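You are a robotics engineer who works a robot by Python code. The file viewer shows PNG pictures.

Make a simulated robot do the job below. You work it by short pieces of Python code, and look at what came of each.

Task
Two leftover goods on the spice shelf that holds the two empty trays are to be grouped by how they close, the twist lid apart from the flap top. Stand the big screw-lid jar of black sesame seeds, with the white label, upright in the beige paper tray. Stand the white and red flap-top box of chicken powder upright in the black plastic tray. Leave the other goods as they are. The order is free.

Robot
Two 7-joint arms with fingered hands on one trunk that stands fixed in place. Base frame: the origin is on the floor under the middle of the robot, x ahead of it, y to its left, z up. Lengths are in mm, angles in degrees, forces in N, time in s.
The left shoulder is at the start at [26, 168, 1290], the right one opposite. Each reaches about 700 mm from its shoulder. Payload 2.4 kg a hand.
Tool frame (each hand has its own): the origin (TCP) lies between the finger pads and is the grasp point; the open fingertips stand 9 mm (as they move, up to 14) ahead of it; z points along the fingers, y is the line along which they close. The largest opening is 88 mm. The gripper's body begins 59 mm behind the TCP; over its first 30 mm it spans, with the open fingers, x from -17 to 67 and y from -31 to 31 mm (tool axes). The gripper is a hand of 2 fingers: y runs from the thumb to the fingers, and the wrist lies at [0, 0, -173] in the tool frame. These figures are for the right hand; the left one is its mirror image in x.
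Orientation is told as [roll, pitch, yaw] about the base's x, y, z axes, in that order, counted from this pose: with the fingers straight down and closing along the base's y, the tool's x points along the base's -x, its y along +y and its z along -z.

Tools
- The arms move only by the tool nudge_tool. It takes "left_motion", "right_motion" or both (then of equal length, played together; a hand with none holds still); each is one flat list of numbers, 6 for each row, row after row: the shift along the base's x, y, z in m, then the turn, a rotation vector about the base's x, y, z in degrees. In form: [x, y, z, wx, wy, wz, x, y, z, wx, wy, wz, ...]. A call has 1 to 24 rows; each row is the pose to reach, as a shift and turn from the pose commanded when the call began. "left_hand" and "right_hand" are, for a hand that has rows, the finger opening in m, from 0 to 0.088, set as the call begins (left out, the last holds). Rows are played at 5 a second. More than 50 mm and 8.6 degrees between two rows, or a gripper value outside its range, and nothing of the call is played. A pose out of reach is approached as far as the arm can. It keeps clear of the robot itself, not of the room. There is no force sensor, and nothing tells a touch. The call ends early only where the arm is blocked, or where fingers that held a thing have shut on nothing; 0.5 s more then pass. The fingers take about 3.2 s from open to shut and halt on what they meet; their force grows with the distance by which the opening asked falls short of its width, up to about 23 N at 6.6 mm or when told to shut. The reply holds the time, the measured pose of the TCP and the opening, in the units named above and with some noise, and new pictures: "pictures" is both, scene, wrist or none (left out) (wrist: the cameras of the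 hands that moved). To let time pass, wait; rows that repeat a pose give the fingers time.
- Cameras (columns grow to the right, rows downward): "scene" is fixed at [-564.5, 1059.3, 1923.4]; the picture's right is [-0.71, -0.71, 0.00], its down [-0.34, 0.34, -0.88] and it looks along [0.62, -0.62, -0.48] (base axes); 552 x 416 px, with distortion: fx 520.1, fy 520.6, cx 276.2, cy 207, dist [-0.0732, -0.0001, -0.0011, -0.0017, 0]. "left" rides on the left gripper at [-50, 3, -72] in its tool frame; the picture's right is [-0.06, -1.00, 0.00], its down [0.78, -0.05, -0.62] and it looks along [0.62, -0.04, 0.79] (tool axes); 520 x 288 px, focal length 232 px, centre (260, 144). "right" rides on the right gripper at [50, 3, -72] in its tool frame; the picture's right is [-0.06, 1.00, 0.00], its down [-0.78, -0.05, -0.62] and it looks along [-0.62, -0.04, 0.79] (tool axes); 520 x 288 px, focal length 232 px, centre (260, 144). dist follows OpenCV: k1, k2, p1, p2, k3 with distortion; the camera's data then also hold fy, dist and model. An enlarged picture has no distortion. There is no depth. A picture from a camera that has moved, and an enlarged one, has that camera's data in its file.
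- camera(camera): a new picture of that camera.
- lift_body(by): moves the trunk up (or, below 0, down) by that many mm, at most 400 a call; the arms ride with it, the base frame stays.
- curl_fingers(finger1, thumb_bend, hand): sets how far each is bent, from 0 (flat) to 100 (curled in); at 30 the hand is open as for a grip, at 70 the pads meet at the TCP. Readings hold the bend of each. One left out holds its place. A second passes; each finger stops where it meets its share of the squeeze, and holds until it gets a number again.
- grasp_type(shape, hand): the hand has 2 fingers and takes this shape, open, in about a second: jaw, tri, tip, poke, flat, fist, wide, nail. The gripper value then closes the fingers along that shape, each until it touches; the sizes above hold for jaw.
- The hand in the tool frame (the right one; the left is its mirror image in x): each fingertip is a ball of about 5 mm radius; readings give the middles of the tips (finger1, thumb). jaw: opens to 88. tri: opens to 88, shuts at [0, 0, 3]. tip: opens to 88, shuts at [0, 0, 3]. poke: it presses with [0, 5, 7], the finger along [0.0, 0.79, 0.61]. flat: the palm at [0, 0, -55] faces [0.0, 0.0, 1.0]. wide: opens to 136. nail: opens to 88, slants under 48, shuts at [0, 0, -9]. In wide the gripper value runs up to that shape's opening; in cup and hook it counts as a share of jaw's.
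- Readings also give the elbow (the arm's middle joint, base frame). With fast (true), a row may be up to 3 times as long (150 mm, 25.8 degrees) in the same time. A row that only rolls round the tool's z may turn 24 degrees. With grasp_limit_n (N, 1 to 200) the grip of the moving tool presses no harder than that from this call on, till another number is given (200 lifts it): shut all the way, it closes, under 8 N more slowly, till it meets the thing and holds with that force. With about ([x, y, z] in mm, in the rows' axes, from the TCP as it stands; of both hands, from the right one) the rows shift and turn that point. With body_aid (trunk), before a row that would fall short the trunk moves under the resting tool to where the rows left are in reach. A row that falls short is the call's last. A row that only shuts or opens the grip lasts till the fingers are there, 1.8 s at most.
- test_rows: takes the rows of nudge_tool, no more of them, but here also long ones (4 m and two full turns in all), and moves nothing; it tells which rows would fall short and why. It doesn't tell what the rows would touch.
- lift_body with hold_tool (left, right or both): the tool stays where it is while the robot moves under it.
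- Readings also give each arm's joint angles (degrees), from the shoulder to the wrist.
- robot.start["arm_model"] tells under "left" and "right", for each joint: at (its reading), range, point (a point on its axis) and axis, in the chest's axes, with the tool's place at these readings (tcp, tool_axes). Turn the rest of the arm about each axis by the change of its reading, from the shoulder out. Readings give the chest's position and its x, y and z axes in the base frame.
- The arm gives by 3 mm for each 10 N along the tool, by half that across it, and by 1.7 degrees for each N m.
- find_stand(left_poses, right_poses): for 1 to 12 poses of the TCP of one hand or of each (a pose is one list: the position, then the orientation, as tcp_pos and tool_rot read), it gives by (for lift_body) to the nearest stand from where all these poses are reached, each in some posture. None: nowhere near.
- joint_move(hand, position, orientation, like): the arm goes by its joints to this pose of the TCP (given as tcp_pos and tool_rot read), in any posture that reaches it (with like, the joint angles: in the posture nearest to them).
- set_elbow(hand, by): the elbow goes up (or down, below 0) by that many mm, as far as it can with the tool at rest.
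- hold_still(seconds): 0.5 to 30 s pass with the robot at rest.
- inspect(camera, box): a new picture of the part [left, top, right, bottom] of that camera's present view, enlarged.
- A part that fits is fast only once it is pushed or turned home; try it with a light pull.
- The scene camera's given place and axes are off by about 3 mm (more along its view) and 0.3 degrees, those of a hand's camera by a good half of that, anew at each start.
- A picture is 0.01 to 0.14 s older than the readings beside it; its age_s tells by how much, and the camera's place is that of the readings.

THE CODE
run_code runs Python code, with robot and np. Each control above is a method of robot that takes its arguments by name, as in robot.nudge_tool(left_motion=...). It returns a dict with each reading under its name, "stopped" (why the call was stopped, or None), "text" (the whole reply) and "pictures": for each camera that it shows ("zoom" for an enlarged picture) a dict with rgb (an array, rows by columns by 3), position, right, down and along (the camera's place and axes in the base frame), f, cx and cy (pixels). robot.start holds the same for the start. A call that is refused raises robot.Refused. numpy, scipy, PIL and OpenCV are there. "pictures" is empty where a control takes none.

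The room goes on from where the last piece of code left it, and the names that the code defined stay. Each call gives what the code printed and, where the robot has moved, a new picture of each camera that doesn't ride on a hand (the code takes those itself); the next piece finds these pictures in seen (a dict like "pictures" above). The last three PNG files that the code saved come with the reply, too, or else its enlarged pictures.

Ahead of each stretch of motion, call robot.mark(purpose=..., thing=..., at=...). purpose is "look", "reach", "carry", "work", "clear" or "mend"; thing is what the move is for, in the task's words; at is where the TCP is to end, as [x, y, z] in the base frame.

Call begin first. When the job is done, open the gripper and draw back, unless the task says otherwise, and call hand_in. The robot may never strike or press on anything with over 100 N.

Request:
begin()

```text
The code runs in /workdir/runs/start0.
clock: 0.0
left_tcp_pos: [384.6, 281.4, 1255.2]
left_tool_rot: [0.0, 0.1, 0.0]
left_grip_width: 87.7
left_shape: jaw
left_bend: [30.0, 30.0]
left_fingertips: [[0.2, 48.5, 2.6], [-0.2, -49.6, 2.3]]
left_joint angles: [99.0, 59.9, -70.8, 93.6, -84.2, 115.2, -54.4]
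left_elbow: [183.0, 389.8, 1320.8]
right_tcp_pos: [345.9, -93.2, 1274.5]
right_tool_rot: [-0.1, 0.1, 0.1]
right_grip_width: 88.2
right_shape: jaw
right_bend: [30.0, 30.0]
right_fingertips: [[0.3, 48.5, 4.0], [0.0, -48.3, 3.0]]
right_joint angles: [100.0, 35.2, -66.4, 105.2, 105.4, -115.2, -15.0]
right_elbow: [256.6, -303.3, 1335.6]
trunk travel left (down, up): [-519.0, 331.0]
chest position: [10.3, 1.7, 1289.7]
chest axes: [[0.9996, 0.0, -0.0286], [0.0, 1.0, -0.0007], [0.0286, 0.0007, 0.9996]]
at 0 s; pictures: scene
```

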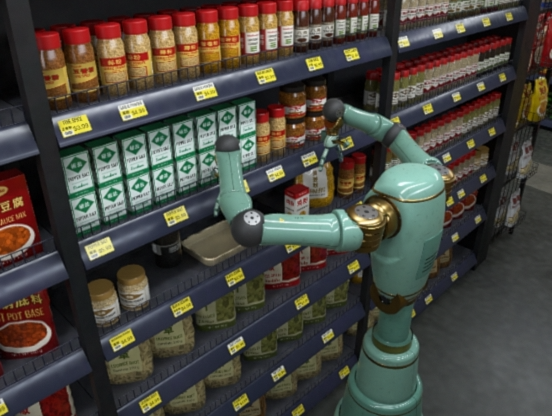

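```python
from PIL import Image
import json
print(robot.start.keys())
print(robot.start['arm_model'])
def save(p,name,scale=1):
    im=Image.fromarray(np.array(p['rgb']).astype(np.uint8))
    if scale!=1: im=im.resize((int(im.width*scale),int(im.height*scale)),Image.LANCZOS)
    im.save(name)
z=robot.inspect(camera='scene',box=[130,140,380,330])
print({k:v for k,v in z['pictures']['zoom'].items() if k!='rgb'}, z['pictures']['zoom']['rgb'].shape)
save(z['pictures']['zoom'],'z.png')
l=robot.camera(camera='left'); r=robot.camera(camera='right')
save(l['pictures']['left'],'l.png',2); save(r['pictures']['right'],'r.png',2)
print({k:v for k,v in l['pictures']['left'].items() if k!='rgb'})
print({k:v for k,v in r['pictures']['right'].items() if k!='rgb'})
```

```text
dict_keys(['stopped', 'text', 'clock', 'left_tcp_pos', 'left_tool_rot', 'left_grip_width', 'left_shape', 'left_bend', 'left_fingertips', 'left_joint angles', 'left_elbow', 'right_tcp_pos', 'right_tool_rot', 'right_grip_width', 'right_shape', 'right_bend', 'right_fingertips', 'right_joint angles', 'right_elbow', 'trunk travel left (down, up)', 'chest position', 'chest axes', 'pictures', 'arm_model'])
{'left': {'at': [98.98, 59.91, -70.8, 93.58, -84.21, 115.24, -54.43], 'range': [[-66.0, 170.0], [-23.0, 147.0], [-147.0, 147.0], [2.0, 144.0], [-164.0, 164.0], [-115.0, 115.0], [-172.0, 172.0]], 'point': [[15.7, 102.9, 0.4], [15.7, 166.9, 0.4], [55.8, 237.1, 7.0], [170.2, 387.9, 34.7], [242.7, 368.7, 73.5], [365.2, 279.3, 149.7], [366.9, 279.3, 94.7]], 'axis': [[0.0, -1.0, -0.0007], [-0.1594, -0.0007, 0.9872], [-0.4949, -0.8652, -0.0805], [0.4315, -0.1643, -0.887], [-0.7219, 0.5269, -0.4487], [0.5819, 0.8131, 0.0187], [-0.0311, -0.0007, 0.9995]], 'slides': [False, False, False, False, False, False, False], 'tcp': [370.6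, 279.4, -23.3], 'tool_axes': [[-0.9995, 0.0006, -0.0311], [0.0006, 1.0, 0.0007], [0.0311, 0.0007, -0.9995]]}, 'right': {'at': [100.02, 35.18, -66.42, 105.23, 105.38, -115.17, -15.05], 'range': [[-66.0, 170.0], [-23.0, 147.0], [-147.0, 147.0], [2.0, 144.0], [-164.0, 164.0], [-115.0, 115.0], [-172.0, 172.0]], 'point': [[15.7, -104.6, 0.2], [15.7, -168.7, 0.2], [80.9, -215.4, 11.9], [245.5, -303.9, 52.7], [287.8, -244.0, 94.6], [325.4, -95.7, 168.1], [327.1, -95.7, 113.1]], 'axis': [[0.0, -1.0, -0.0007], [0.1773, 0.0007, -0.9842], [0.8044, -0.5762, 0.1445], [-0.3893, -0.3276, 0.8609], [0.2216, 0.8738, 0.4328], [0.9653, -0.2595, 0.0297], [0.0309, 0.0005, -0.9995]], 'slides': [False, False, False, False, False, False, False], 'tcp': [330.7, -95.6, -4.9], 'tool_axes': [[-0.9995, -0.0001, -0.0309], [-0.0001, 1.0, 0.0005], [0.0309, 0.0005, -0.9995]]}}
{'position': array([-564.5, 1059.3, 1923.4]), 'right': array([-0.7082, -0.706 ,  0.    ]), 'down': array([-0.3404,  0.3415, -0.8761]), 'along': array([ 0.6185, -0.6204, -0.4821]), 'f': 1133.3, 'cx': 322.4, 'cy': 146.6, 'age_s': 0.027} (417, 552, 3)
{'position': array([ 433.4,  284.8, 1325.5]), 'right': array([ 6.030e-02, -9.982e-01,  3.000e-04]), 'down': array([-0.7835, -0.0471,  0.6197]), 'along': array([-0.6186, -0.0375, -0.7848]), 'f': 232.5, 'cx': 260.0, 'cy': 144.0, 'age_s': 0.017}
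{'position': array([ 296.1,  -90.3, 1345.5]), 'right': array([ 6.31e-02,  9.98e-01, -8.00e-04]), 'down': array([ 0.7853, -0.0491,  0.6172]), 'along': array([ 0.6159, -0.0396, -0.7869]), 'f': 232.5, 'cx': 260.0, 'cy': 144.0, 'age_s': 0.02}
at 0 s; pictures: z.png, l.png, r.png
```

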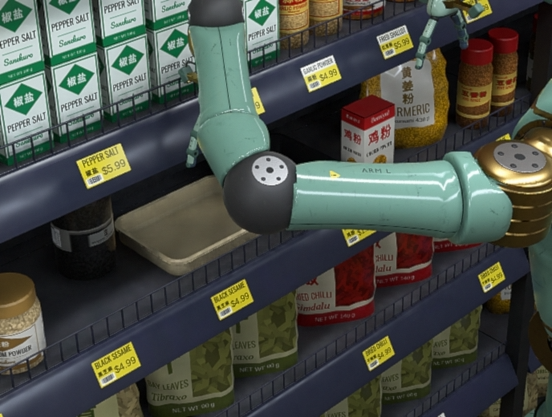

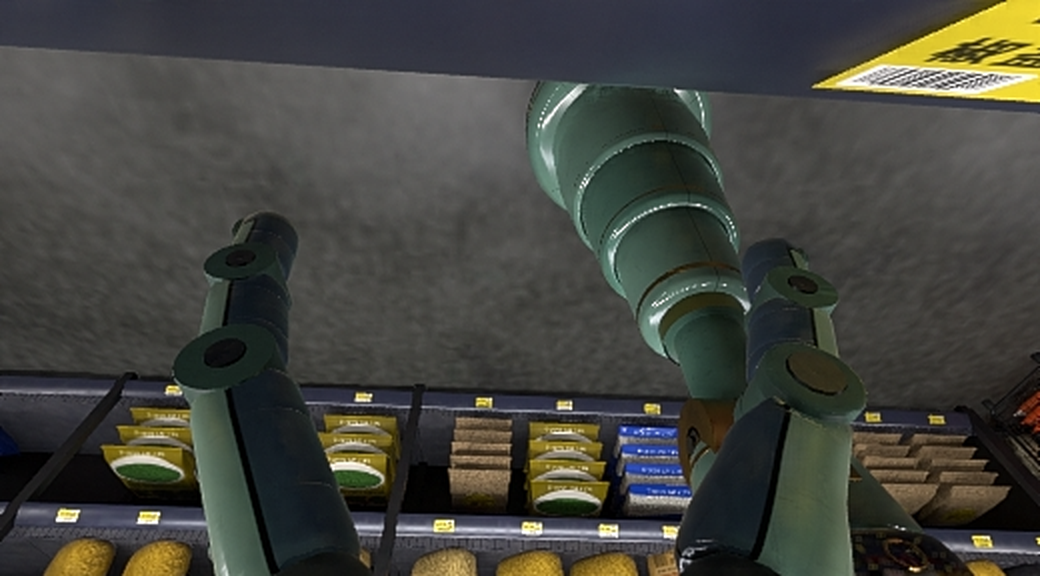

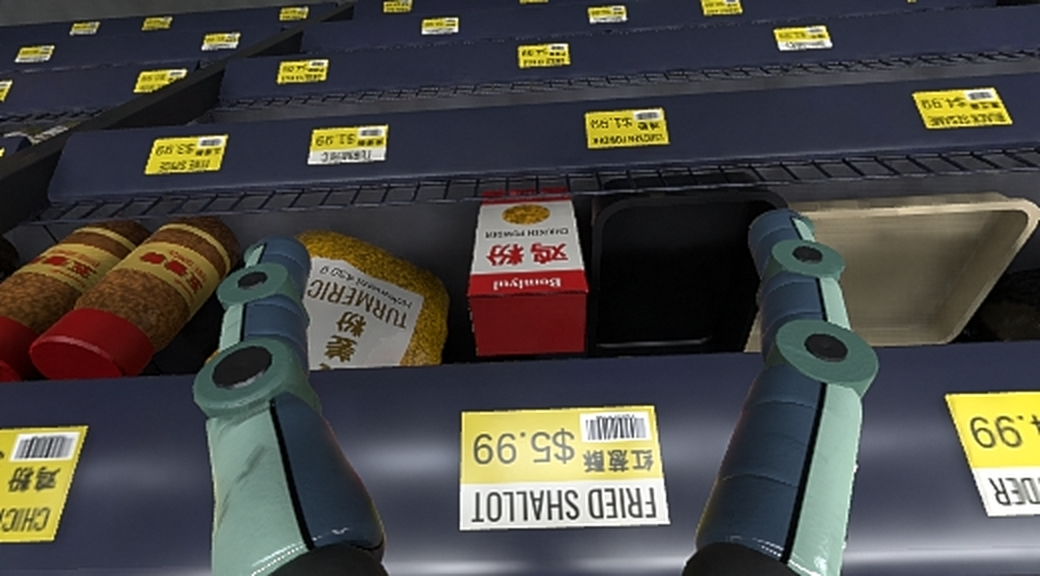

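```python
P={}
def zoom(cam,box,name,scale=2):
    z=robot.inspect(camera=cam,box=box)['pictures']['zoom']
    P[name]=dict(z); P[name]['scale']=scale
    save(z,name+'.png',scale); return z
def shot(cam,name,scale=2):
    z=robot.camera(camera=cam)['pictures'][cam]
    P[name]=dict(z); P[name]['scale']=scale
    save(z,name+'.png',scale); return z
z=zoom('scene',[0,0,552,416],'s0')
print({k:v for k,v in z.items() if k!='rgb'})
zoom('scene',[140,205,250,288],'s1')
zoom('scene',[250,150,360,233],'s2')
```

```text
{'position': array([-564.5, 1059.3, 1923.4]), 'right': array([-0.7082, -0.706 ,  0.    ]), 'down': array([-0.3404,  0.3415, -0.8761]), 'along': array([ 0.6185, -0.6204, -0.4821]), 'f': 501.5, 'cx': 275.1, 'cy': 207.0, 'age_s': 0.027}
at 0 s; pictures: s0.png, s1.png, s2.png
```

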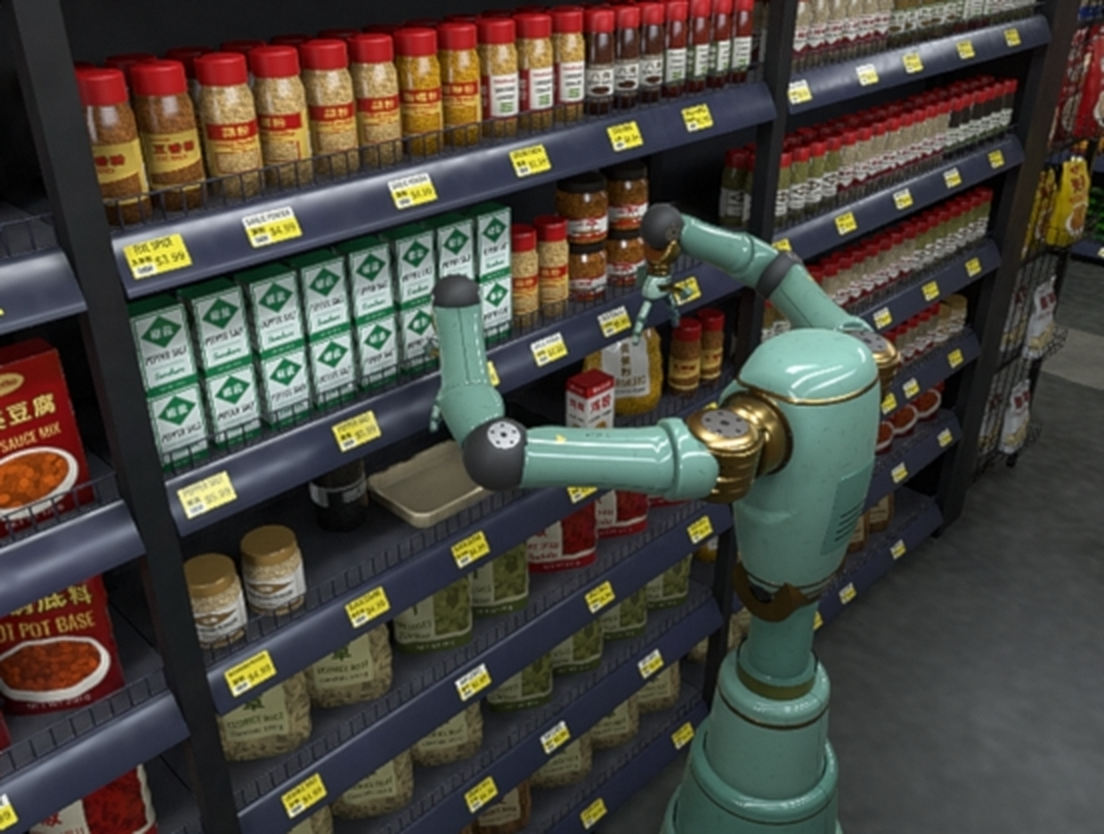

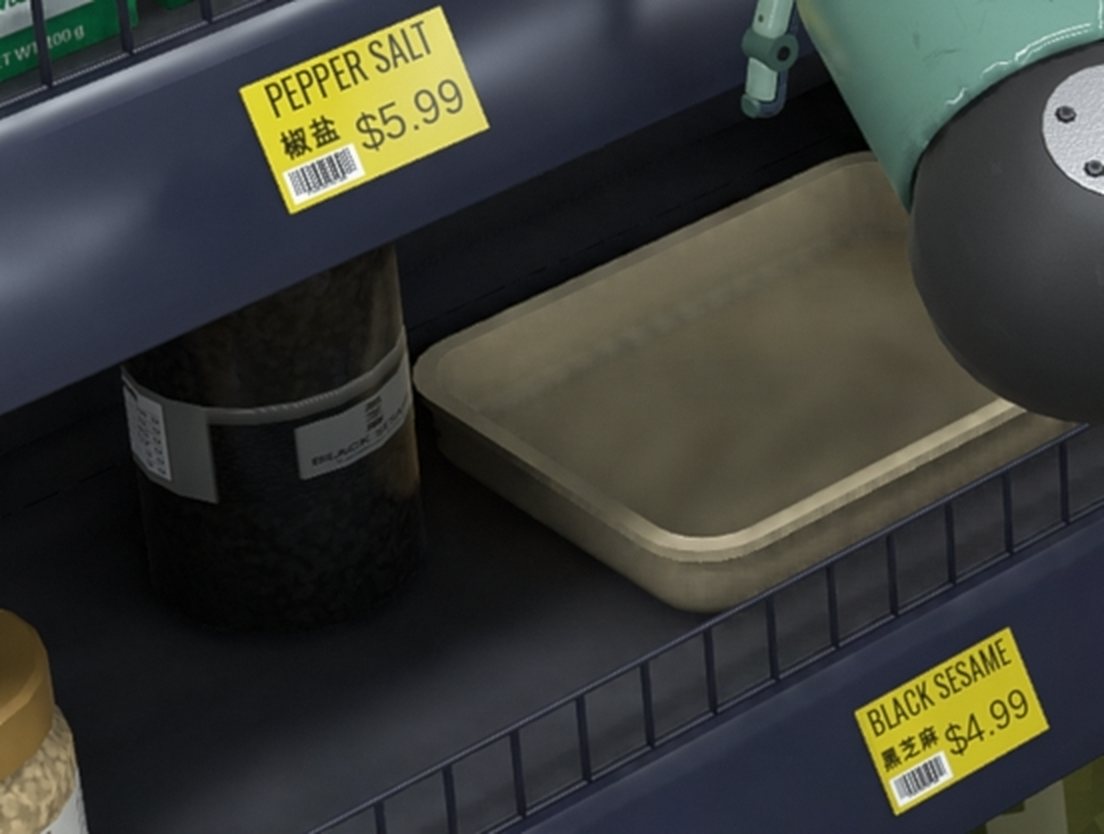

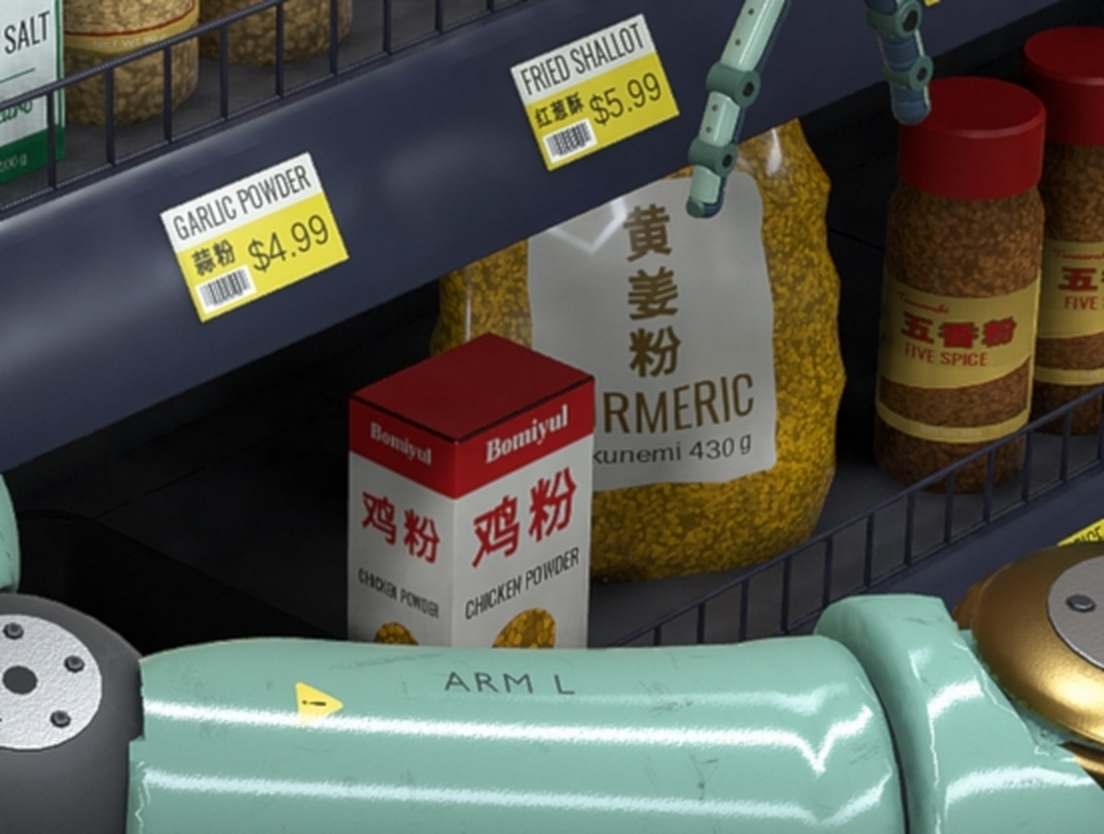

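```python
shot('right','r0',3)
zoom('right',[220,80,400,180],'r1')
zoom('right',[340,35,520,190],'r2')
for n in ['r0','r1','r2']: print({k:v for k,v in P[n].items() if k!='rgb'},P[n]['rgb'].shape)
```

```text
{'position': array([ 296.1,  -90.3, 1345.5]), 'right': array([ 6.31e-02,  9.98e-01, -8.00e-04]), 'down': array([ 0.7853, -0.0491,  0.6172]), 'along': array([ 0.6159, -0.0396, -0.7869]), 'f': 232.5, 'cx': 260.0, 'cy': 144.0, 'age_s': 0.02, 'scale': 3} (288, 520, 3)
{'position': array([ 296.1,  -90.3, 1345.5]), 'right': array([ 6.31e-02,  9.98e-01, -8.00e-04]), 'down': array([ 0.7853, -0.0491,  0.6172]), 'along': array([ 0.6159, -0.0396, -0.7869]), 'f': 669.7, 'cx': 116.0, 'cy': 184.3, 'age_s': 0.02, 'scale': 2} (288, 520, 3)
{'position': array([ 296.1,  -90.3, 1345.5]), 'right': array([ 6.31e-02,  9.98e-01, -8.00e-04]), 'down': array([ 0.7853, -0.0491,  0.6172]), 'along': array([ 0.6159, -0.0396, -0.7869]), 'f': 432.1, 'cx': 36.9, 'cy': 202.5, 'age_s': 0.02, 'scale': 2} (288, 520, 3)
at 0 s; pictures: r0.png, r1.png, r2.png
```

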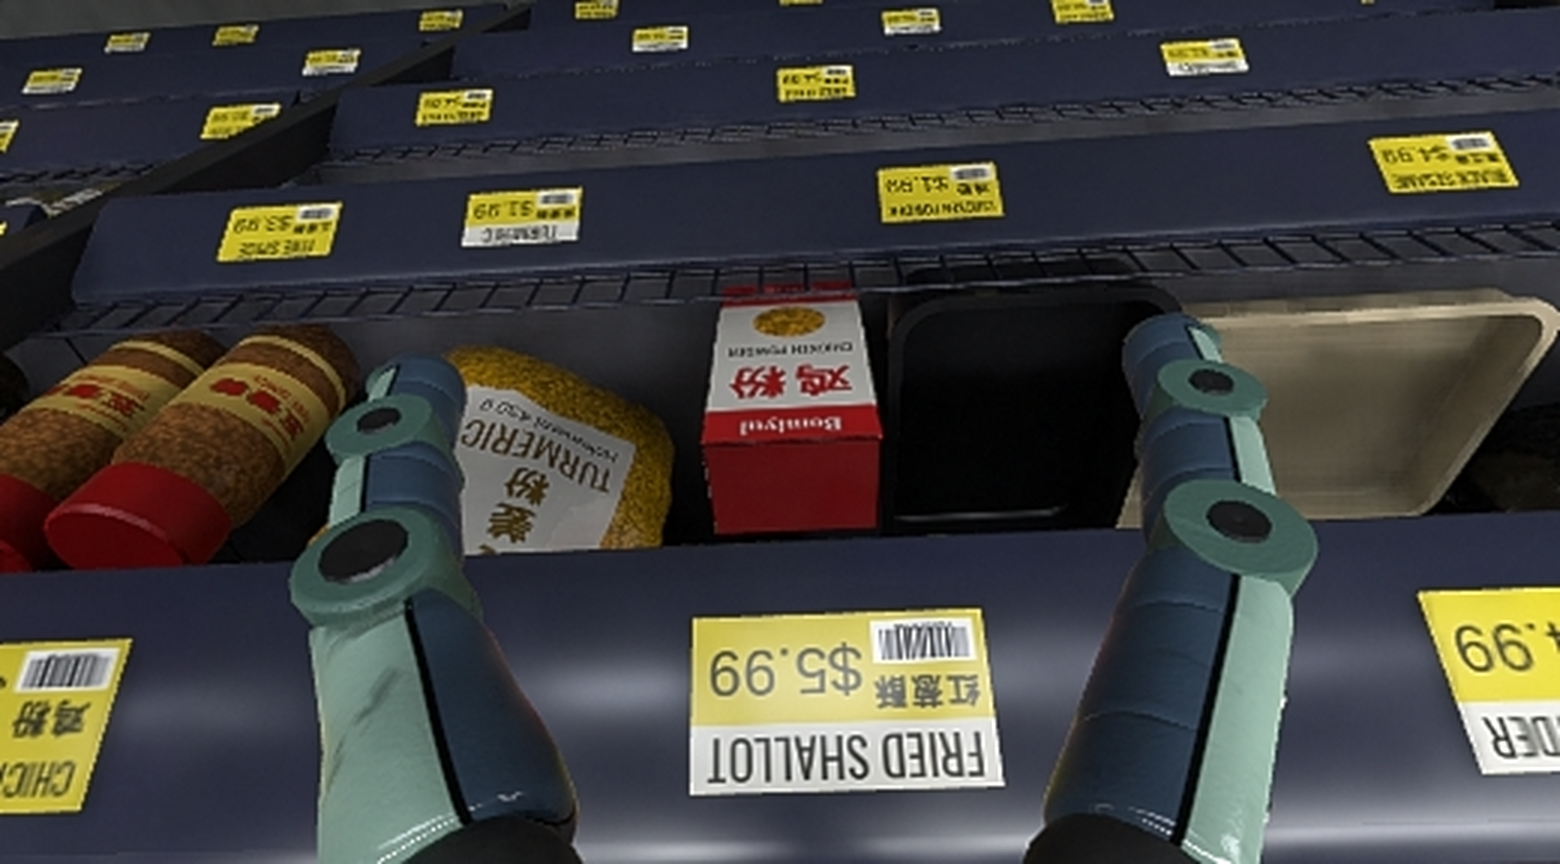

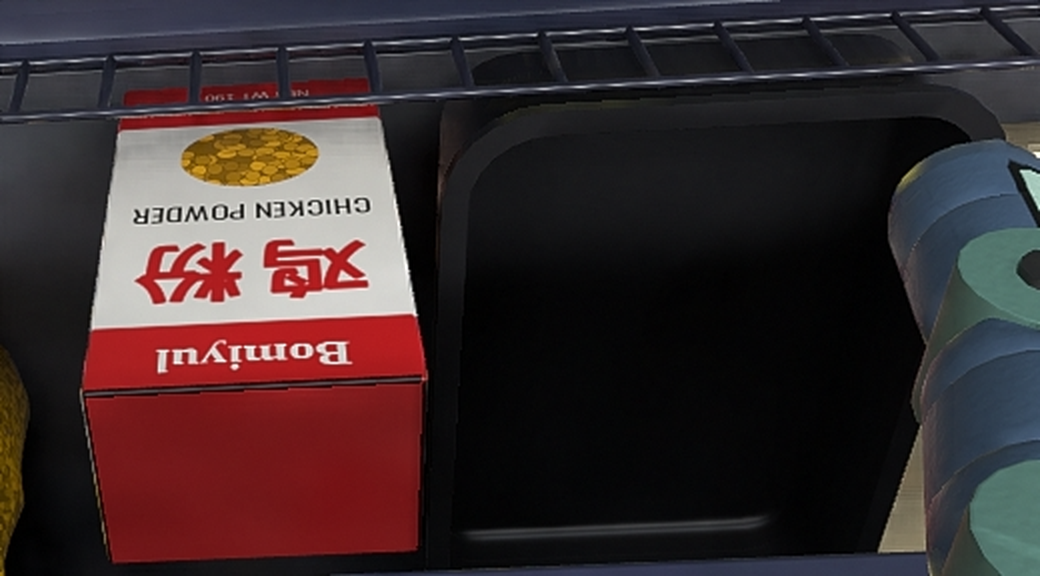

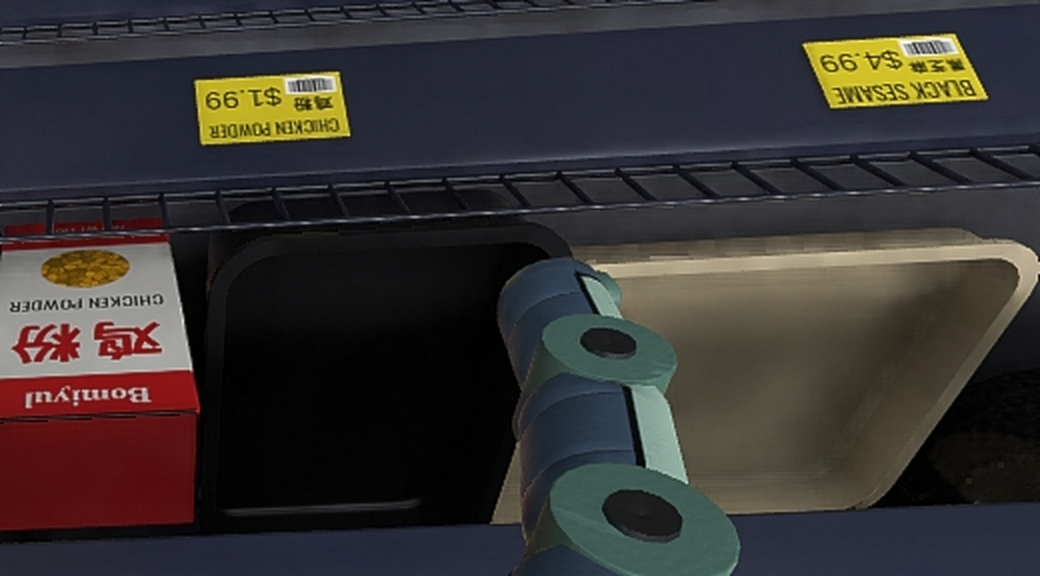

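```python
np.set_printoptions(precision=1,suppress=True)
def ray(n,u,v):
    p=P[n]; s=p['scale']
    u=(u+0.5)/s-0.5; v=(v+0.5)/s-0.5
    d=np.array(p['along'])+np.array(p['right'])*(u-p['cx'])/p['f']+np.array(p['down'])*(v-p['cy'])/p['f']
    return np.array(p['position'],float),d/np.linalg.norm(d)
def tri(*obs):
    A=np.zeros((3,3));b=np.zeros(3);R=[]
    for o in obs:
        c,d=ray(*o); M=np.eye(3)-np.outer(d,d); A+=M; b+=M@c; R.append((c,M))
    x=np.linalg.solve(A,b)
    return x,[round(float(np.linalg.norm(M@(x-c))),1) for c,M in R]
def onp(n,u,v,ax,val):
    c,d=ray(n,u,v); return c+d*(val-c[ax])/d[ax]
def proj(n,X):
    p=P[n]; s=p['scale']; d=np.array(X,float)-p['position']
    z=d@p['along']
    return np.array([((d@p['right'])/z*p['f']+p['cx']+0.5)*s-0.5,((d@p['down'])/z*p['f']+p['cy']+0.5)*s-0.5]).T
for nm,a,b in [('box FL',('s2',455,443),('r1',426,378)),('box FR',('s2',594,378),('r1',82,391)),('box BL',('s2',350,397),('r1',416,549)),('box BR',('s2',490,333),('r1',112,563)),
 ('FS TL',('s2',511,69),('r0',1004,786)),('FS TR',('s2',643,14),('r0',690,795)),('FS BR',('s2',679,114),('r0',693,618)),('FS BL',('s2',550,170),('r0',981,608)),
 ('BS TL',('s1',855,712),('r2',988,99)),('BS TR',('s1',1009,628),('r2',831,108)),('BS BR',('s1',1049,729),('r2',803,42)),('BS BL',('s1',897,814),('r2',955,33)),
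 ('tray FL corner',('s1',690,550),('r2',1022,252))]:
    print(nm,*tri(a,b))
```

```text
box FL [ 464.7  -62.5 1135.4] [0.4, 0.4]
box FR [ 465.  -131.8 1134.2] [0.1, 0.1]
box BL [ 513.7  -63.3 1134.7] [0.6, 0.6]
box BR [ 513.1 -131.5 1135.2] [0.9, 0.9]
FS TL [ 437.5  -55.3 1279.7] [0.8, 0.8]
FS TR [ 437.3 -117.4 1279.8] [0.8, 0.8]
FS BR [ 421.  -117.7 1249.6] [0.4, 0.4]
FS BL [ 420.2  -55.3 1250.5] [0.5, 0.5]
BS TL [437.4 272.4 991.3] [0.9, 0.9]
BS TR [437.3 210.8 991. ] [0.9, 0.9]
BS BR [419.8 210.9 961.6] [0.6, 0.6]
BS BL [419.8 272.4 962.3] [0.6, 0.6]
tray FL corner [ 491.   287.2 1028.7] [2.1, 2.1]
at 0 s; pictures: none, as the robot has not moved
```

```python
def liney(*obs):
    A=[];b=[]
    for o in obs:
        c,d=ray(*o); n=np.array([-d[2],d[0]]); n/=np.linalg.norm(n); A.append(n); b.append(n@c[[0,2]])
    return np.linalg.lstsq(np.array(A),np.array(b),rcond=None)[0]
print('upper strip lower silhouette',liney(('s2',530,238),('r1',900,552)), liney(('s1',260,301),('r0',560,550)))
print('rail top',liney(('s1',770,592),('r1',470,89)), liney(('s2',910,494),('r1',190,107)))
print('rail bottom',liney(('s1',775,683),('r1',455,38)), liney(('s2',905,567),('r1',195,52)))
print('box bottom',onp('r1',125,91,0,465),onp('r1',366,79,0,465))
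print('lower strip bottom',liney(('s1',1040,802),('r2',520,38)))
zoom('scene',[145,215,200,275],'s3')
def bright(n,g=0.5,name=None):
    p=P[n]; a=(np.array(p['rgb'])/255.)**g*255
    save({'rgb':a},(name or n+'b')+'.png',p['scale'])
bright('s3'); bright('r1',0.4); bright('r2',0.45)
```

```text
upper strip lower silhouette [ 423.1 1227.2] [ 417.8 1231.3]
rail top [ 453.2 1034.6] [ 456.2 1029.8]
rail bottom [ 455.1 1000. ] [ 454.1 1001.2]
box bottom [ 465.  -131.6 1000.4] [ 465.   -64.  1001.6]
lower strip bottom [418.6 936.6]
at 0 s; pictures: s3b.png, r1b.png, r2b.png
```

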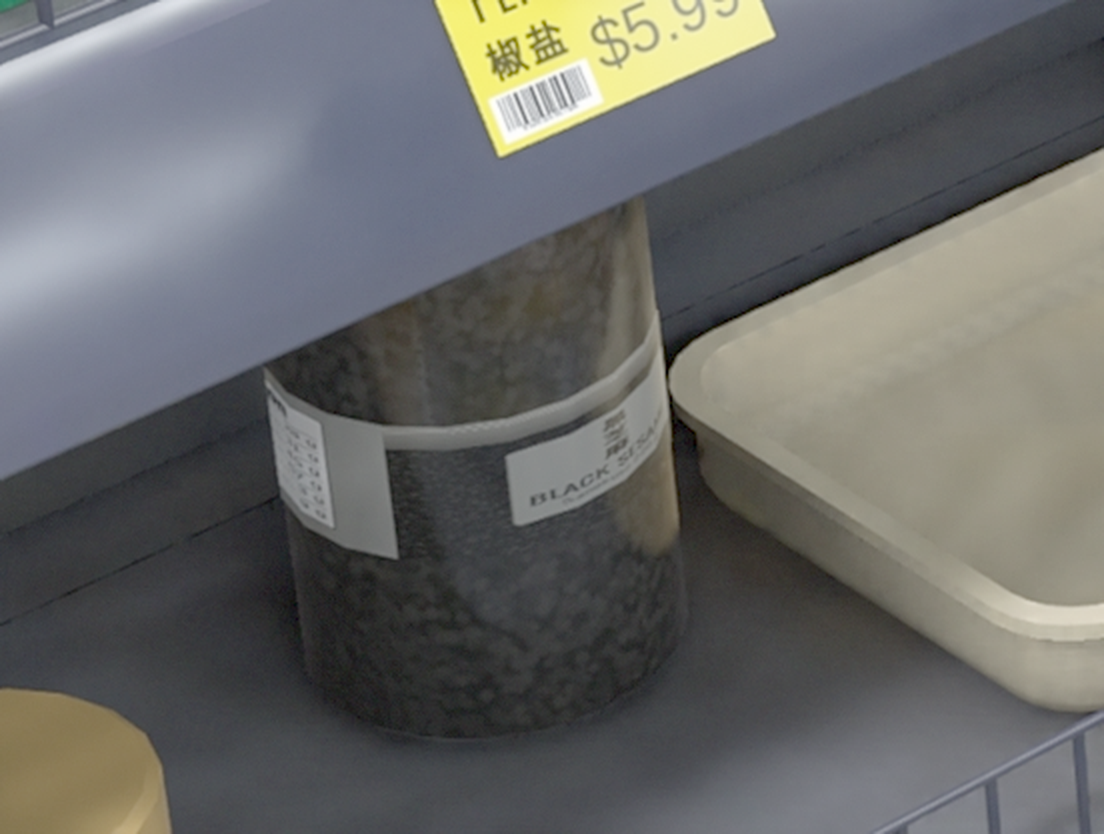

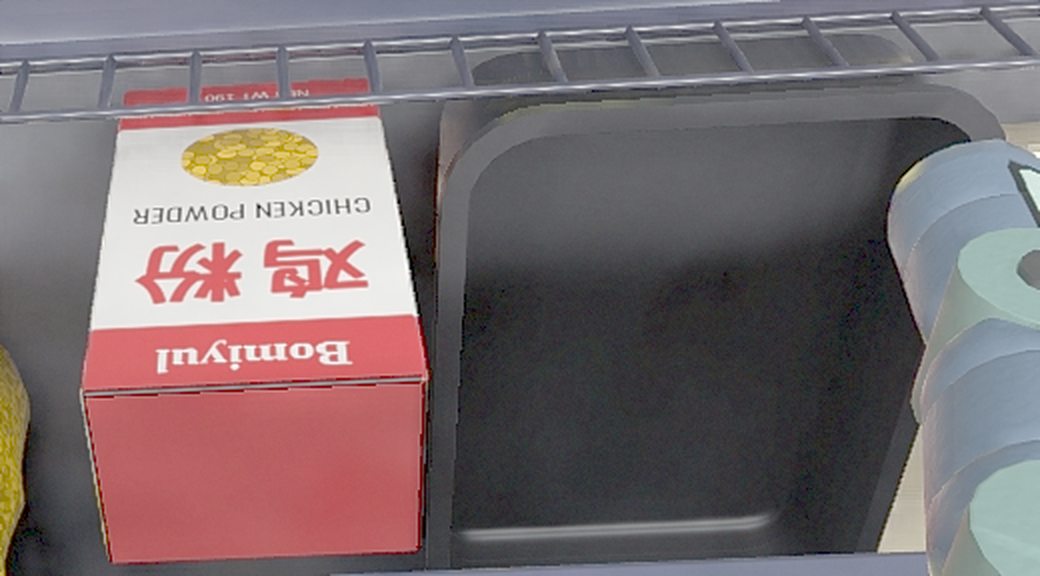

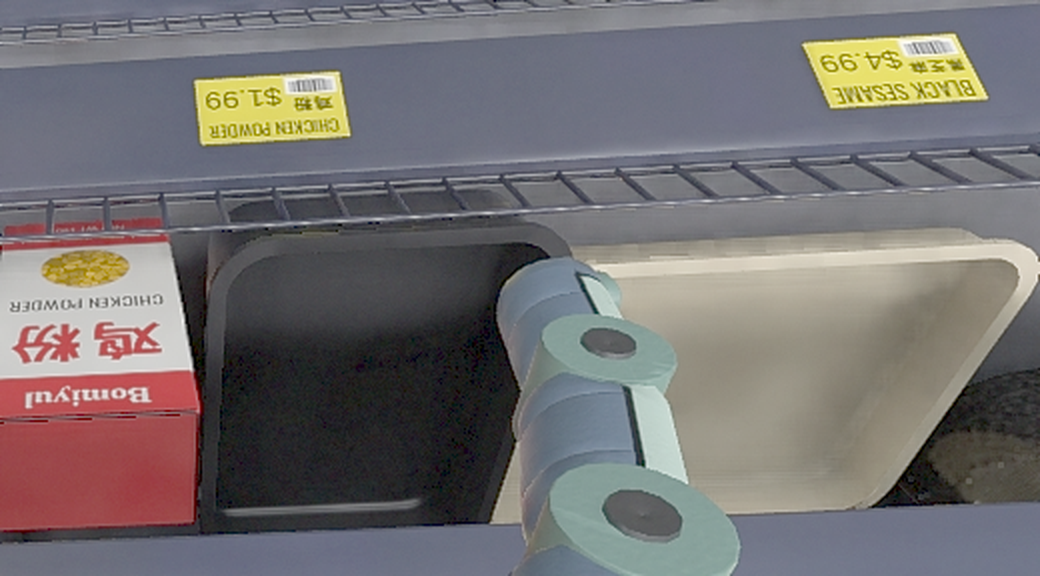

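```python
pts=np.array([onp('s3',u,v,2,1001)[:2] for u,v in [(308,682),(340,716),(400,738),(470,743),(550,732),(620,704),(670,665),(688,625)]])
print(pts)
def circ(pts):
    A=np.c_[2*pts,np.ones(len(pts))]; s=np.linalg.lstsq(A,(pts**2).sum(1),rcond=None)[0]
    return s[:2],np.sqrt(s[2]+s[0]**2+s[1]**2)
print(circ(pts))
def az(n,u,v):
    c,d=ray(n,u,v); return np.arctan2(d[1],d[0])
a1=az('s3',267,385);a2=az('s3',660,330); print(np.degrees([a1,a2,az('s3',302,640),az('s3',686,590)]))
c,r=circ(pts); D=np.linalg.norm(c-P['s3']['position'][:2]); print('diam',2*D*np.sin(abs(a1-a2)/2))
print('beige tray rim')
for uv in [(412,378),(440,343),(530,465),(690,552),(760,535),(1000,412),(850,152),(650,248)]:
    print(uv,onp('s1',*uv,2,1030))
for uv in [(1037,265),(1000,241),(700,257),(900,478),(860,508),(495,520)]:
    print(uv,onp('r2',*uv,2,1030))
print('black tray')
for zz in (1030,1045,1060):
  print(zz)
  for uv in [(443,200),(428,560),(550,104),(900,85),(1003,135),(878,550)]:
    print(uv,onp('r1',*uv,2,zz))
for uv in [(520,54),(860,35),(465,537),(770,521)]: print(uv,onp('r1',*uv,2,1002))
zoom('scene',[225,185,295,238],'s4');bright('s4',0.4)
zoom('scene',[80,240,190,340],'s5');bright('s5',0.6)
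```

```text
[[625.9 393.6]
 [609.9 395.9]
 [593.6 391.3]
 [581.2 381.6]
 [572.2 366.8]
 [570.1 349.8]
 [574.5 333.1]
 [584.4 321. ]]
(array([612.8, 352.9]), np.float64(42.865393098722926))
[-29.2 -32.8 -29.2 -32.7]
diam 84.86137362600725
beige tray rim
(412, 378) [ 630.4  289.9 1030. ]
(440, 343) [ 641.1  271.3 1030. ]
(530, 465) [ 563.8  293.7 1030. ]
(690, 552) [ 491.7  288.3 1030. ]
(760, 535) [ 483.8  267.6 1030. ]
(1000, 412) [ 483.3  171.1 1030. ]
(850, 152) [ 641.2   99.5 1030. ]
(650, 248) [ 639.7  187.1 1030. ]
(1037, 265) [ 494.5  293.4 1030. ]
(1000, 241) [ 482.2  271.7 1030. ]
(700, 257) [ 482.1  153.8 1030. ]
(900, 478) [ 614.3  299.8 1030. ]
(860, 508) [ 634.6  290.3 1030. ]
(495, 520) [ 631.8  106.3 1030. ]
black tray
1030
(443, 200) [ 488.2  -45.3 1030. ]
(428, 560) [ 628.7  -45.6 1030. ]
(550, 104) [ 461.1  -18.6 1030. ]
(900, 85) [ 461.3   70.6 1030. ]
(1003, 135) [ 477.6  101.1 1030. ]
(878, 550) [ 633.3  104.5 1030. ]
1045
(443, 200) [ 479.1  -47.4 1045. ]
(428, 560) [ 612.9  -47.7 1045. ]
(550, 104) [ 453.2  -22.  1045. ]
(900, 85) [ 453.4   62.9 1045. ]
(1003, 135) [ 468.9   92.  1045. ]
(878, 550) [ 617.3   95.3 1045. ]
1060
(443, 200) [ 469.9  -49.6 1060. ]
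(428, 560) [ 597.1  -49.8 1060. ]
(550, 104) [ 445.4  -25.4 1060. ]
(900, 85) [ 445.6   55.3 1060. ]
(1003, 135) [ 460.3   82.9 1060. ]
(878, 550) [ 601.2   86.  1060. ]
(520, 54) [ 460.   -21.7 1002. ]
(860, 35) [ 460.2   70.4 1002. ]
(465, 537) [ 647.2  -28.6 1002. ]
(770, 521) [ 645.9   79.9 1002. ]
at 0 s; pictures: s4b.png, s5.png, s5b.png
```

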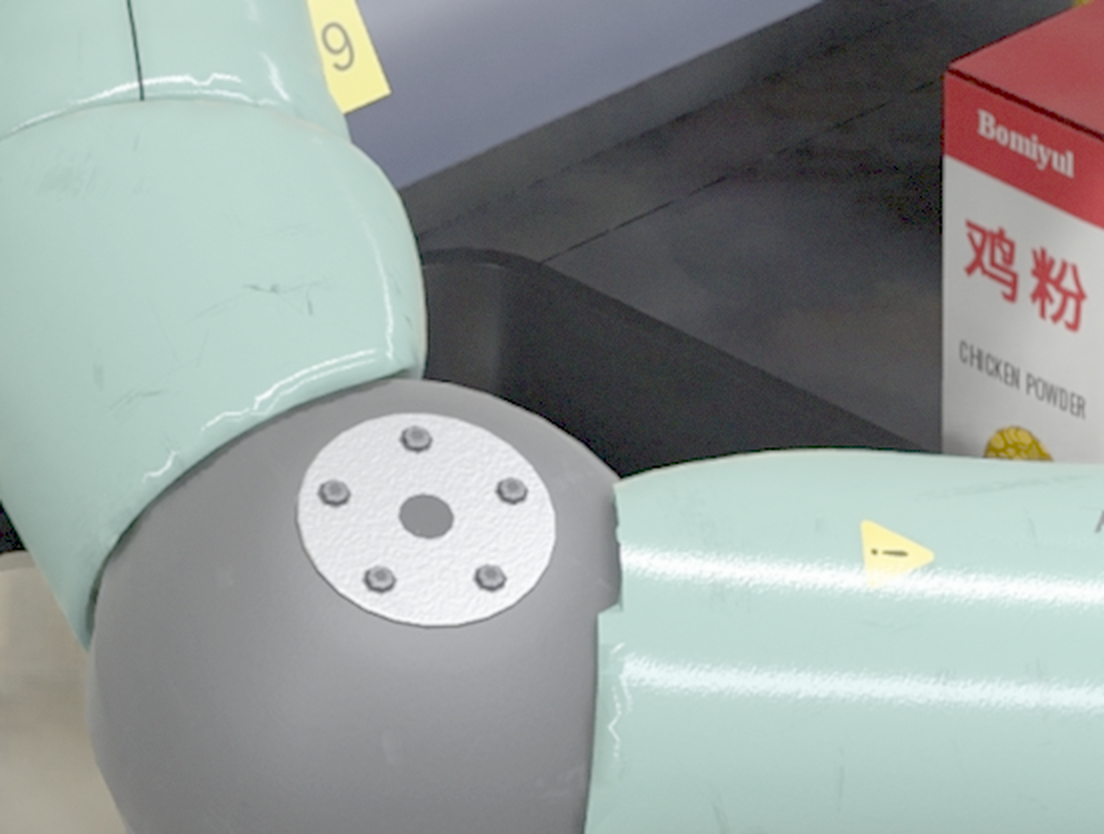

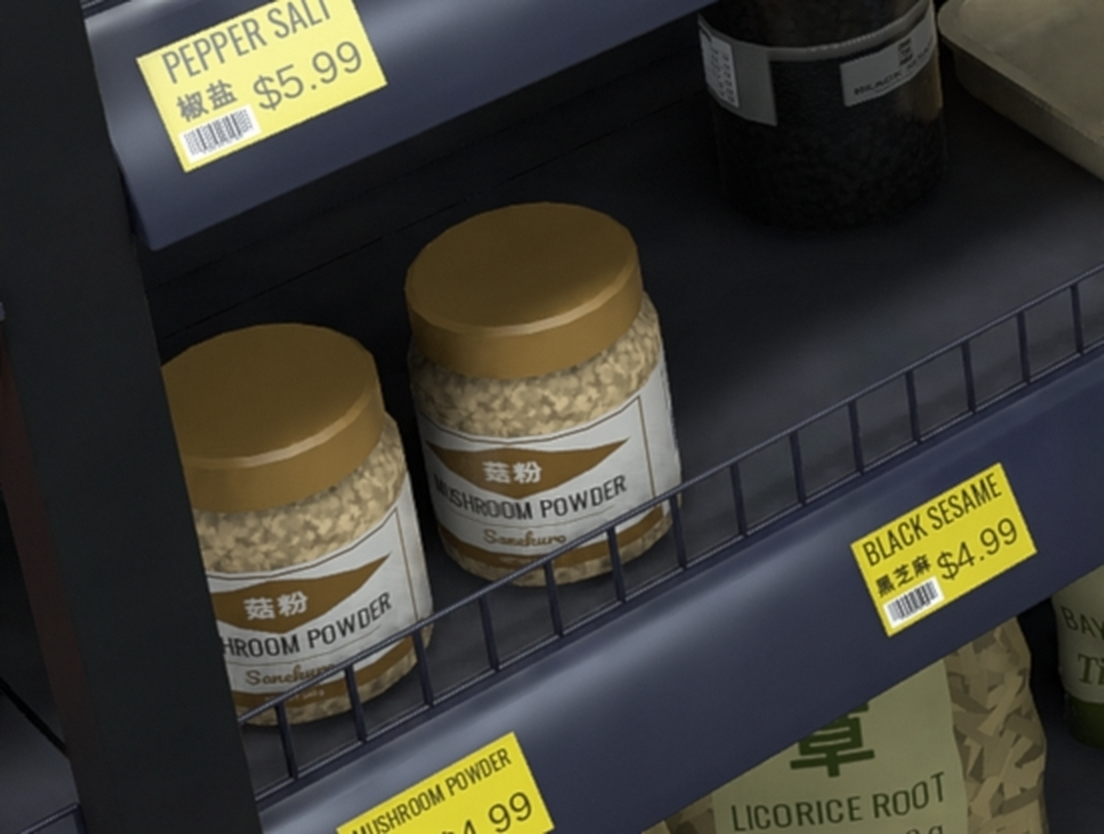

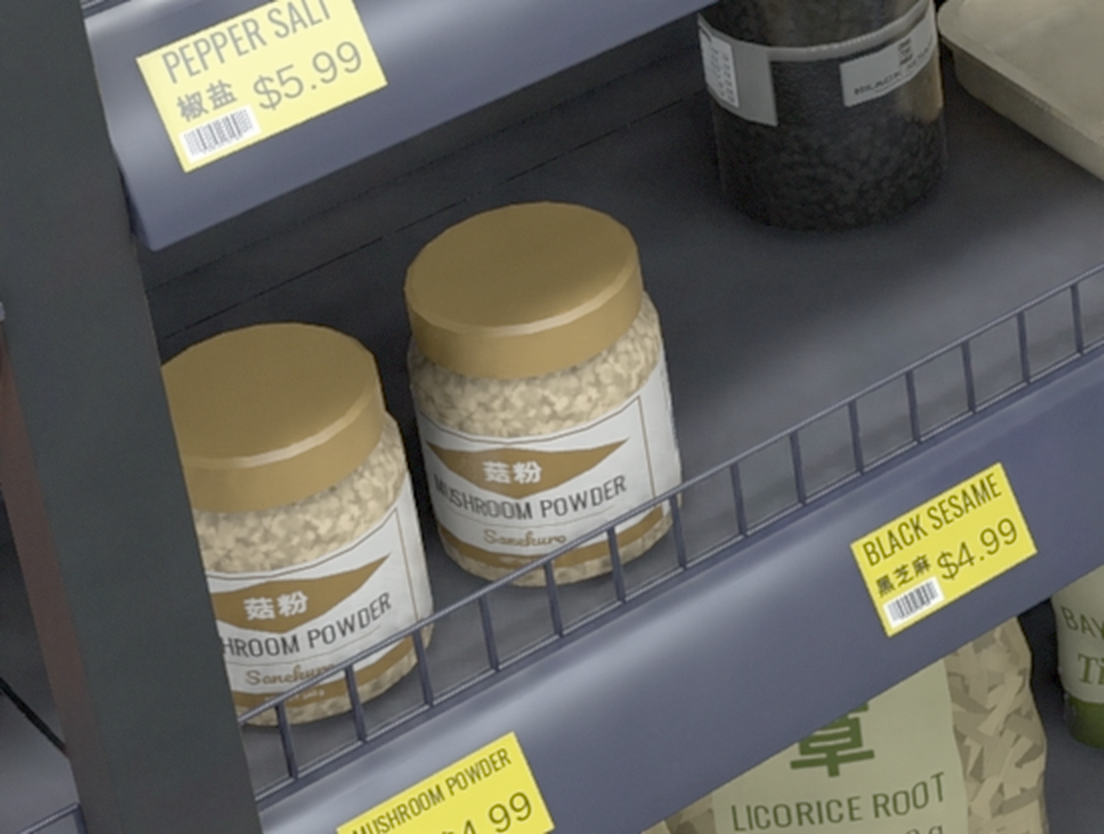

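```python
from scipy.spatial.transform import Rotation as Rot, Slerp
def linex(*obs):
    A=[];b=[]
    for o in obs:
        c,d=ray(*o); n=np.array([-d[2],d[1]]); n/=np.linalg.norm(n); A.append(n); b.append(n@c[[1,2]])
    return np.linalg.lstsq(np.array(A),np.array(b),rcond=None)[0]
e=linex(('s4',720,350),('r1',435,380)); print('black rim right edge y,z',e)
print(onp('s4',425,252,2,e[1]),onp('s4',470,249,2,e[1]),onp('s4',535,260,2,e[1]))
print('beige rim left edge',linex(('s1',530,462),('r2',950,405)),'front',liney(('s1',880,476),('r2',850,248)))
print('finger discs',tri(('s2',748,90),('r0',1240,520)),tri(('s2',728,162),('r0',1212,380)))
print('mushroom jar', circ(np.array([onp('s5',u,v,2,1001)[:2] for u,v in [(442,545),(480,577),(540,586),(600,578),(650,552),(676,515)]])))
print('turmeric label corner',tri(('s2',776,467),('r0',470,386)), 'bag left', onp('r0',672,440,2,1030), onp('r0',665,530,2,1090))
print('back', onp('s3',100,578,2,1000),onp('s3',100,470,2,1000))
R0=np.array([[-1,0,0],[0,1,0],[0,0,-1.]])
def RR(rpy): return Rot.from_euler('xyz',rpy,degrees=True)
cmd={'left':(np.array(robot.start['left_tcp_pos'],float),RR([0,0,0])),'right':(np.array(robot.start['right_tcp_pos'],float),RR([0,0,0]))}
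def rows_of(hand,poses):
    p0,r0=cmd[hand]; out=[]
    for p,r in poses: out+=list((np.array(p)-p0)/1000)+list((r*r0.inv()).as_rotvec(degrees=True))
    return [float(x) for x in out]
def bez(ctrl,t):
    c=[np.array(x,float) for x in ctrl]
    while len(c)>1: c=[a*(1-t)+b*t for a,b in zip(c[:-1],c[1:])]
    return c[0]
def ease(n):
    w=np.ones(n)
    if n>=4: w[0]=w[-1]=0.5
    return np.cumsum(w)/w.sum()
def path(hand,ctrl,rot=None,n=10):
    p0,r0=cmd[hand]; r1=r0 if rot is None else (rot if isinstance(rot,Rot) else RR(rot))
    sl=Slerp([0,1],Rot.concatenate([r0,r1]))
    T=np.linspace(0,1,400); C=np.array([bez([p0]+list(ctrl),t) for t in T]); s=np.r_[0,np.cumsum(np.linalg.norm(np.diff(C,axis=0),axis=1))]; s/=max(s[-1],1e-9)
    return [(bez([p0]+list(ctrl),np.interp(u,s,T)),sl(min(u,1))) for u in ease(n)]
def steps(hand,poses):
    pr=[cmd[hand]]+poses
    return max(np.linalg.norm(b[0]-a[0]) for a,b in zip(pr,pr[1:])),max(np.degrees((b[1]*a[1].inv()).magnitude()) for a,b in zip(pr,pr[1:]))
def test(hand,poses):
    print(robot.test_rows(**{hand+'_motion':rows_of(hand,poses)})['text'])
def go(hand,poses,grip=None,**kw):
    a={hand+'_motion':rows_of(hand,poses)}
    if grip is not None: a[hand+'_hand']=grip
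    r=robot.nudge_tool(**a,**kw)
    cmd[hand]=(np.array(poses[-1][0],float),poses[-1][1])
    print('stopped',r['stopped'],'clock',r['clock'],'cmd',cmd[hand][0])
    for k in ['tcp_pos','tool_rot','grip_width','bend','fingertips','joint angles','elbow']: print(' ',k,r[hand+'_'+k])
    print(' chest',r['chest position'])
    if r['stopped']: print(r['text'])
    return r
pl=path('left',[(345,285,1200),(350,305,1115),(450,324,1110)],[0,-85,10],13)
print(steps('left',pl))
for p,r in pl: print(p, p+r.apply(R0@[0,0,-173]), p+r.apply(R0@[-67,0,-59]))
test('left',pl+[(np.array([613,353,1095]),RR([0,-85,10])),(np.array([613,353,1140]),RR([0,-85,10])),(np.array([560,195,1140]),RR([0,-85,0])),(np.array([560,195,1097]),RR([0,-85,0]))])
```

```text
black rim right edge y,z [ -48.5 1051. ]
[ 647.1  -33.7 1051. ] [ 640.9  -41.9 1051. ] [ 626.7  -48.6 1051. ]
beige rim left edge [ 295.1 1032.9] front [ 480.9 1031.4]
finger discs (array([ 341.2,  -53.6, 1302.4]), [0.5, 0.5]) (array([ 341.3,  -45.9, 1281.3]), [0.5, 0.5])
mushroom jar (array([509.7, 534.4]), np.float64(39.574127359391696))
turmeric label corner (array([ 494. , -268.6, 1038.8]), [0.1, 0.1]) bag left [ 544.2 -169.5 1030. ] [ 556.6 -167.7 1090. ]
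back [ 695.3  403.2 1000. ] [ 733.8  379.1 1000. ]
(np.float64(17.427152415223407), np.float64(7.122899912831568))
[ 379.8  282.  1248. ] [ 369.1  281.  1420.6] [ 443.  282. 1311.]
[ 371.6  283.6 1232.6] [ 339.9  280.5 1402.7] [ 426.6  283.6 1303. ]
[ 365.7  285.8 1216.4] [ 313.3  280.5 1381.2] [ 411.6  285.7 1293. ]
[ 362.3  288.8 1199.6] [ 290.1  280.9 1356.6] [ 398.4  288.2 1281.2]
[ 361.7  292.3 1182.5] [ 270.8  281.8 1329.4] [ 387.5  291.2 1268. ]
[ 364.4  296.4 1165.8] [ 256.3  283.2 1300.3] [ 379.5  294.6 1253.8]
[ 370.7  300.9 1150.3] [ 247.1  285.  1270.3] [ 375.   298.3 1239.4]
[ 380.6  305.6 1136.8] [ 243.4  287.  1240.5] [ 373.9  302.  1225.7]
[ 393.5  310.3 1126.1] [ 244.8  289.  1211.9] [ 376.   305.6 1213.5]
[ 408.4  314.7 1118.4] [ 250.6  290.7 1185.1] [ 380.4  308.8 1202.9]
[ 424.6  318.7 1113.4] [ 260.1  292.2 1159.9] [ 386.5  311.6 1193.7]
[ 441.5  322.3 1110.6] [ 272.8  293.5 1136.3] [ 393.8  313.8 1185.7]
[ 450.  324. 1110.] [ 280.3  294.1 1125.1] [ 397.9  314.8 1181.9]
every row is in reach
left fingertips at the last pose, as now bent (base frame): [[562.0, 243.0, 1097.0], [562.0, 144.0, 1097.0]]
at 0 s; pictures: scene
```

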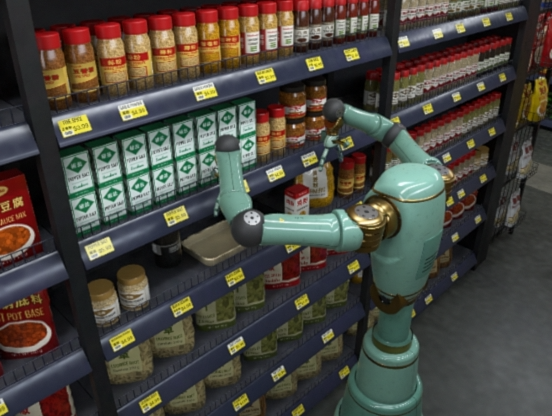

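```python
pl=path('left',[(355,285,1235),(350,300,1190),(378,311,1170)],[0,-90,10],12)
print(steps('left',pl))
robot.mark(purpose='reach',thing='jar of black sesame seeds',at=[613,353,1100])
r=robot.grasp_type(shape='wide',hand='left'); print(r['text'])
r=go('left',pl)
shot('left','l1',2); bright('l1',0.55)
```

```text
(np.float64(9.458153195120136), np.float64(8.221384545679092))
clock: 0.9
left_tcp_pos: [384.7, 281.0, 1255.3]
left_tool_rot: [-0.1, 0.1, 0.0]
left_grip_width: 135.8
left_shape: wide
left_bend: [0.0, 0.0]
left_fingertips: [[0.2, 71.8, -12.4], [-0.3, -73.8, -13.2]]
left_joint angles: [99.0, 59.8, -70.8, 93.5, -84.2, 115.3, -54.4]
left_elbow: [183.0, 389.8, 1320.8]
right_tcp_pos: [346.2, -92.8, 1274.3]
right_tool_rot: [-0.2, 0.1, 0.1]
right_grip_width: 88.2
right_shape: jaw
right_bend: [30.0, 30.0]
right_fingertips: [[0.3, 48.5, 4.0], [-0.3, -50.4, 3.0]]
right_joint angles: [100.0, 35.1, -66.5, 105.1, 105.4, -115.2, -15.1]
right_elbow: [256.6, -303.3, 1335.6]
trunk travel left (down, up): [-519.0, 331.0]
chest position: [10.3, 1.7, 1289.7]
chest axes: [[0.9996, 0.0, -0.0286], [0.0, 1.0, -0.0007], [0.0286, 0.0007, 0.9996]]
stopped None clock 3.7 cmd [ 378.  311. 1170.]
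  tcp_pos [363.5, 302.0, 1191.8]
  tool_rot [4.0, -64.0, 3.5]
  grip_width 135.8
  bend [0.0, 0.0]
  fingertips [[0.2, 71.8, -12.4], [-0.3, -73.8, -13.2]]
  joint angles [80.7, 98.3, -86.5, 144.1, -157.0, 55.4, -14.0]
  elbow [13.3, 437.9, 1294.5]
 chest [9.6, 2.0, 1290.5]
at 4 s; pictures: scene, l1.png, l1b.png
```

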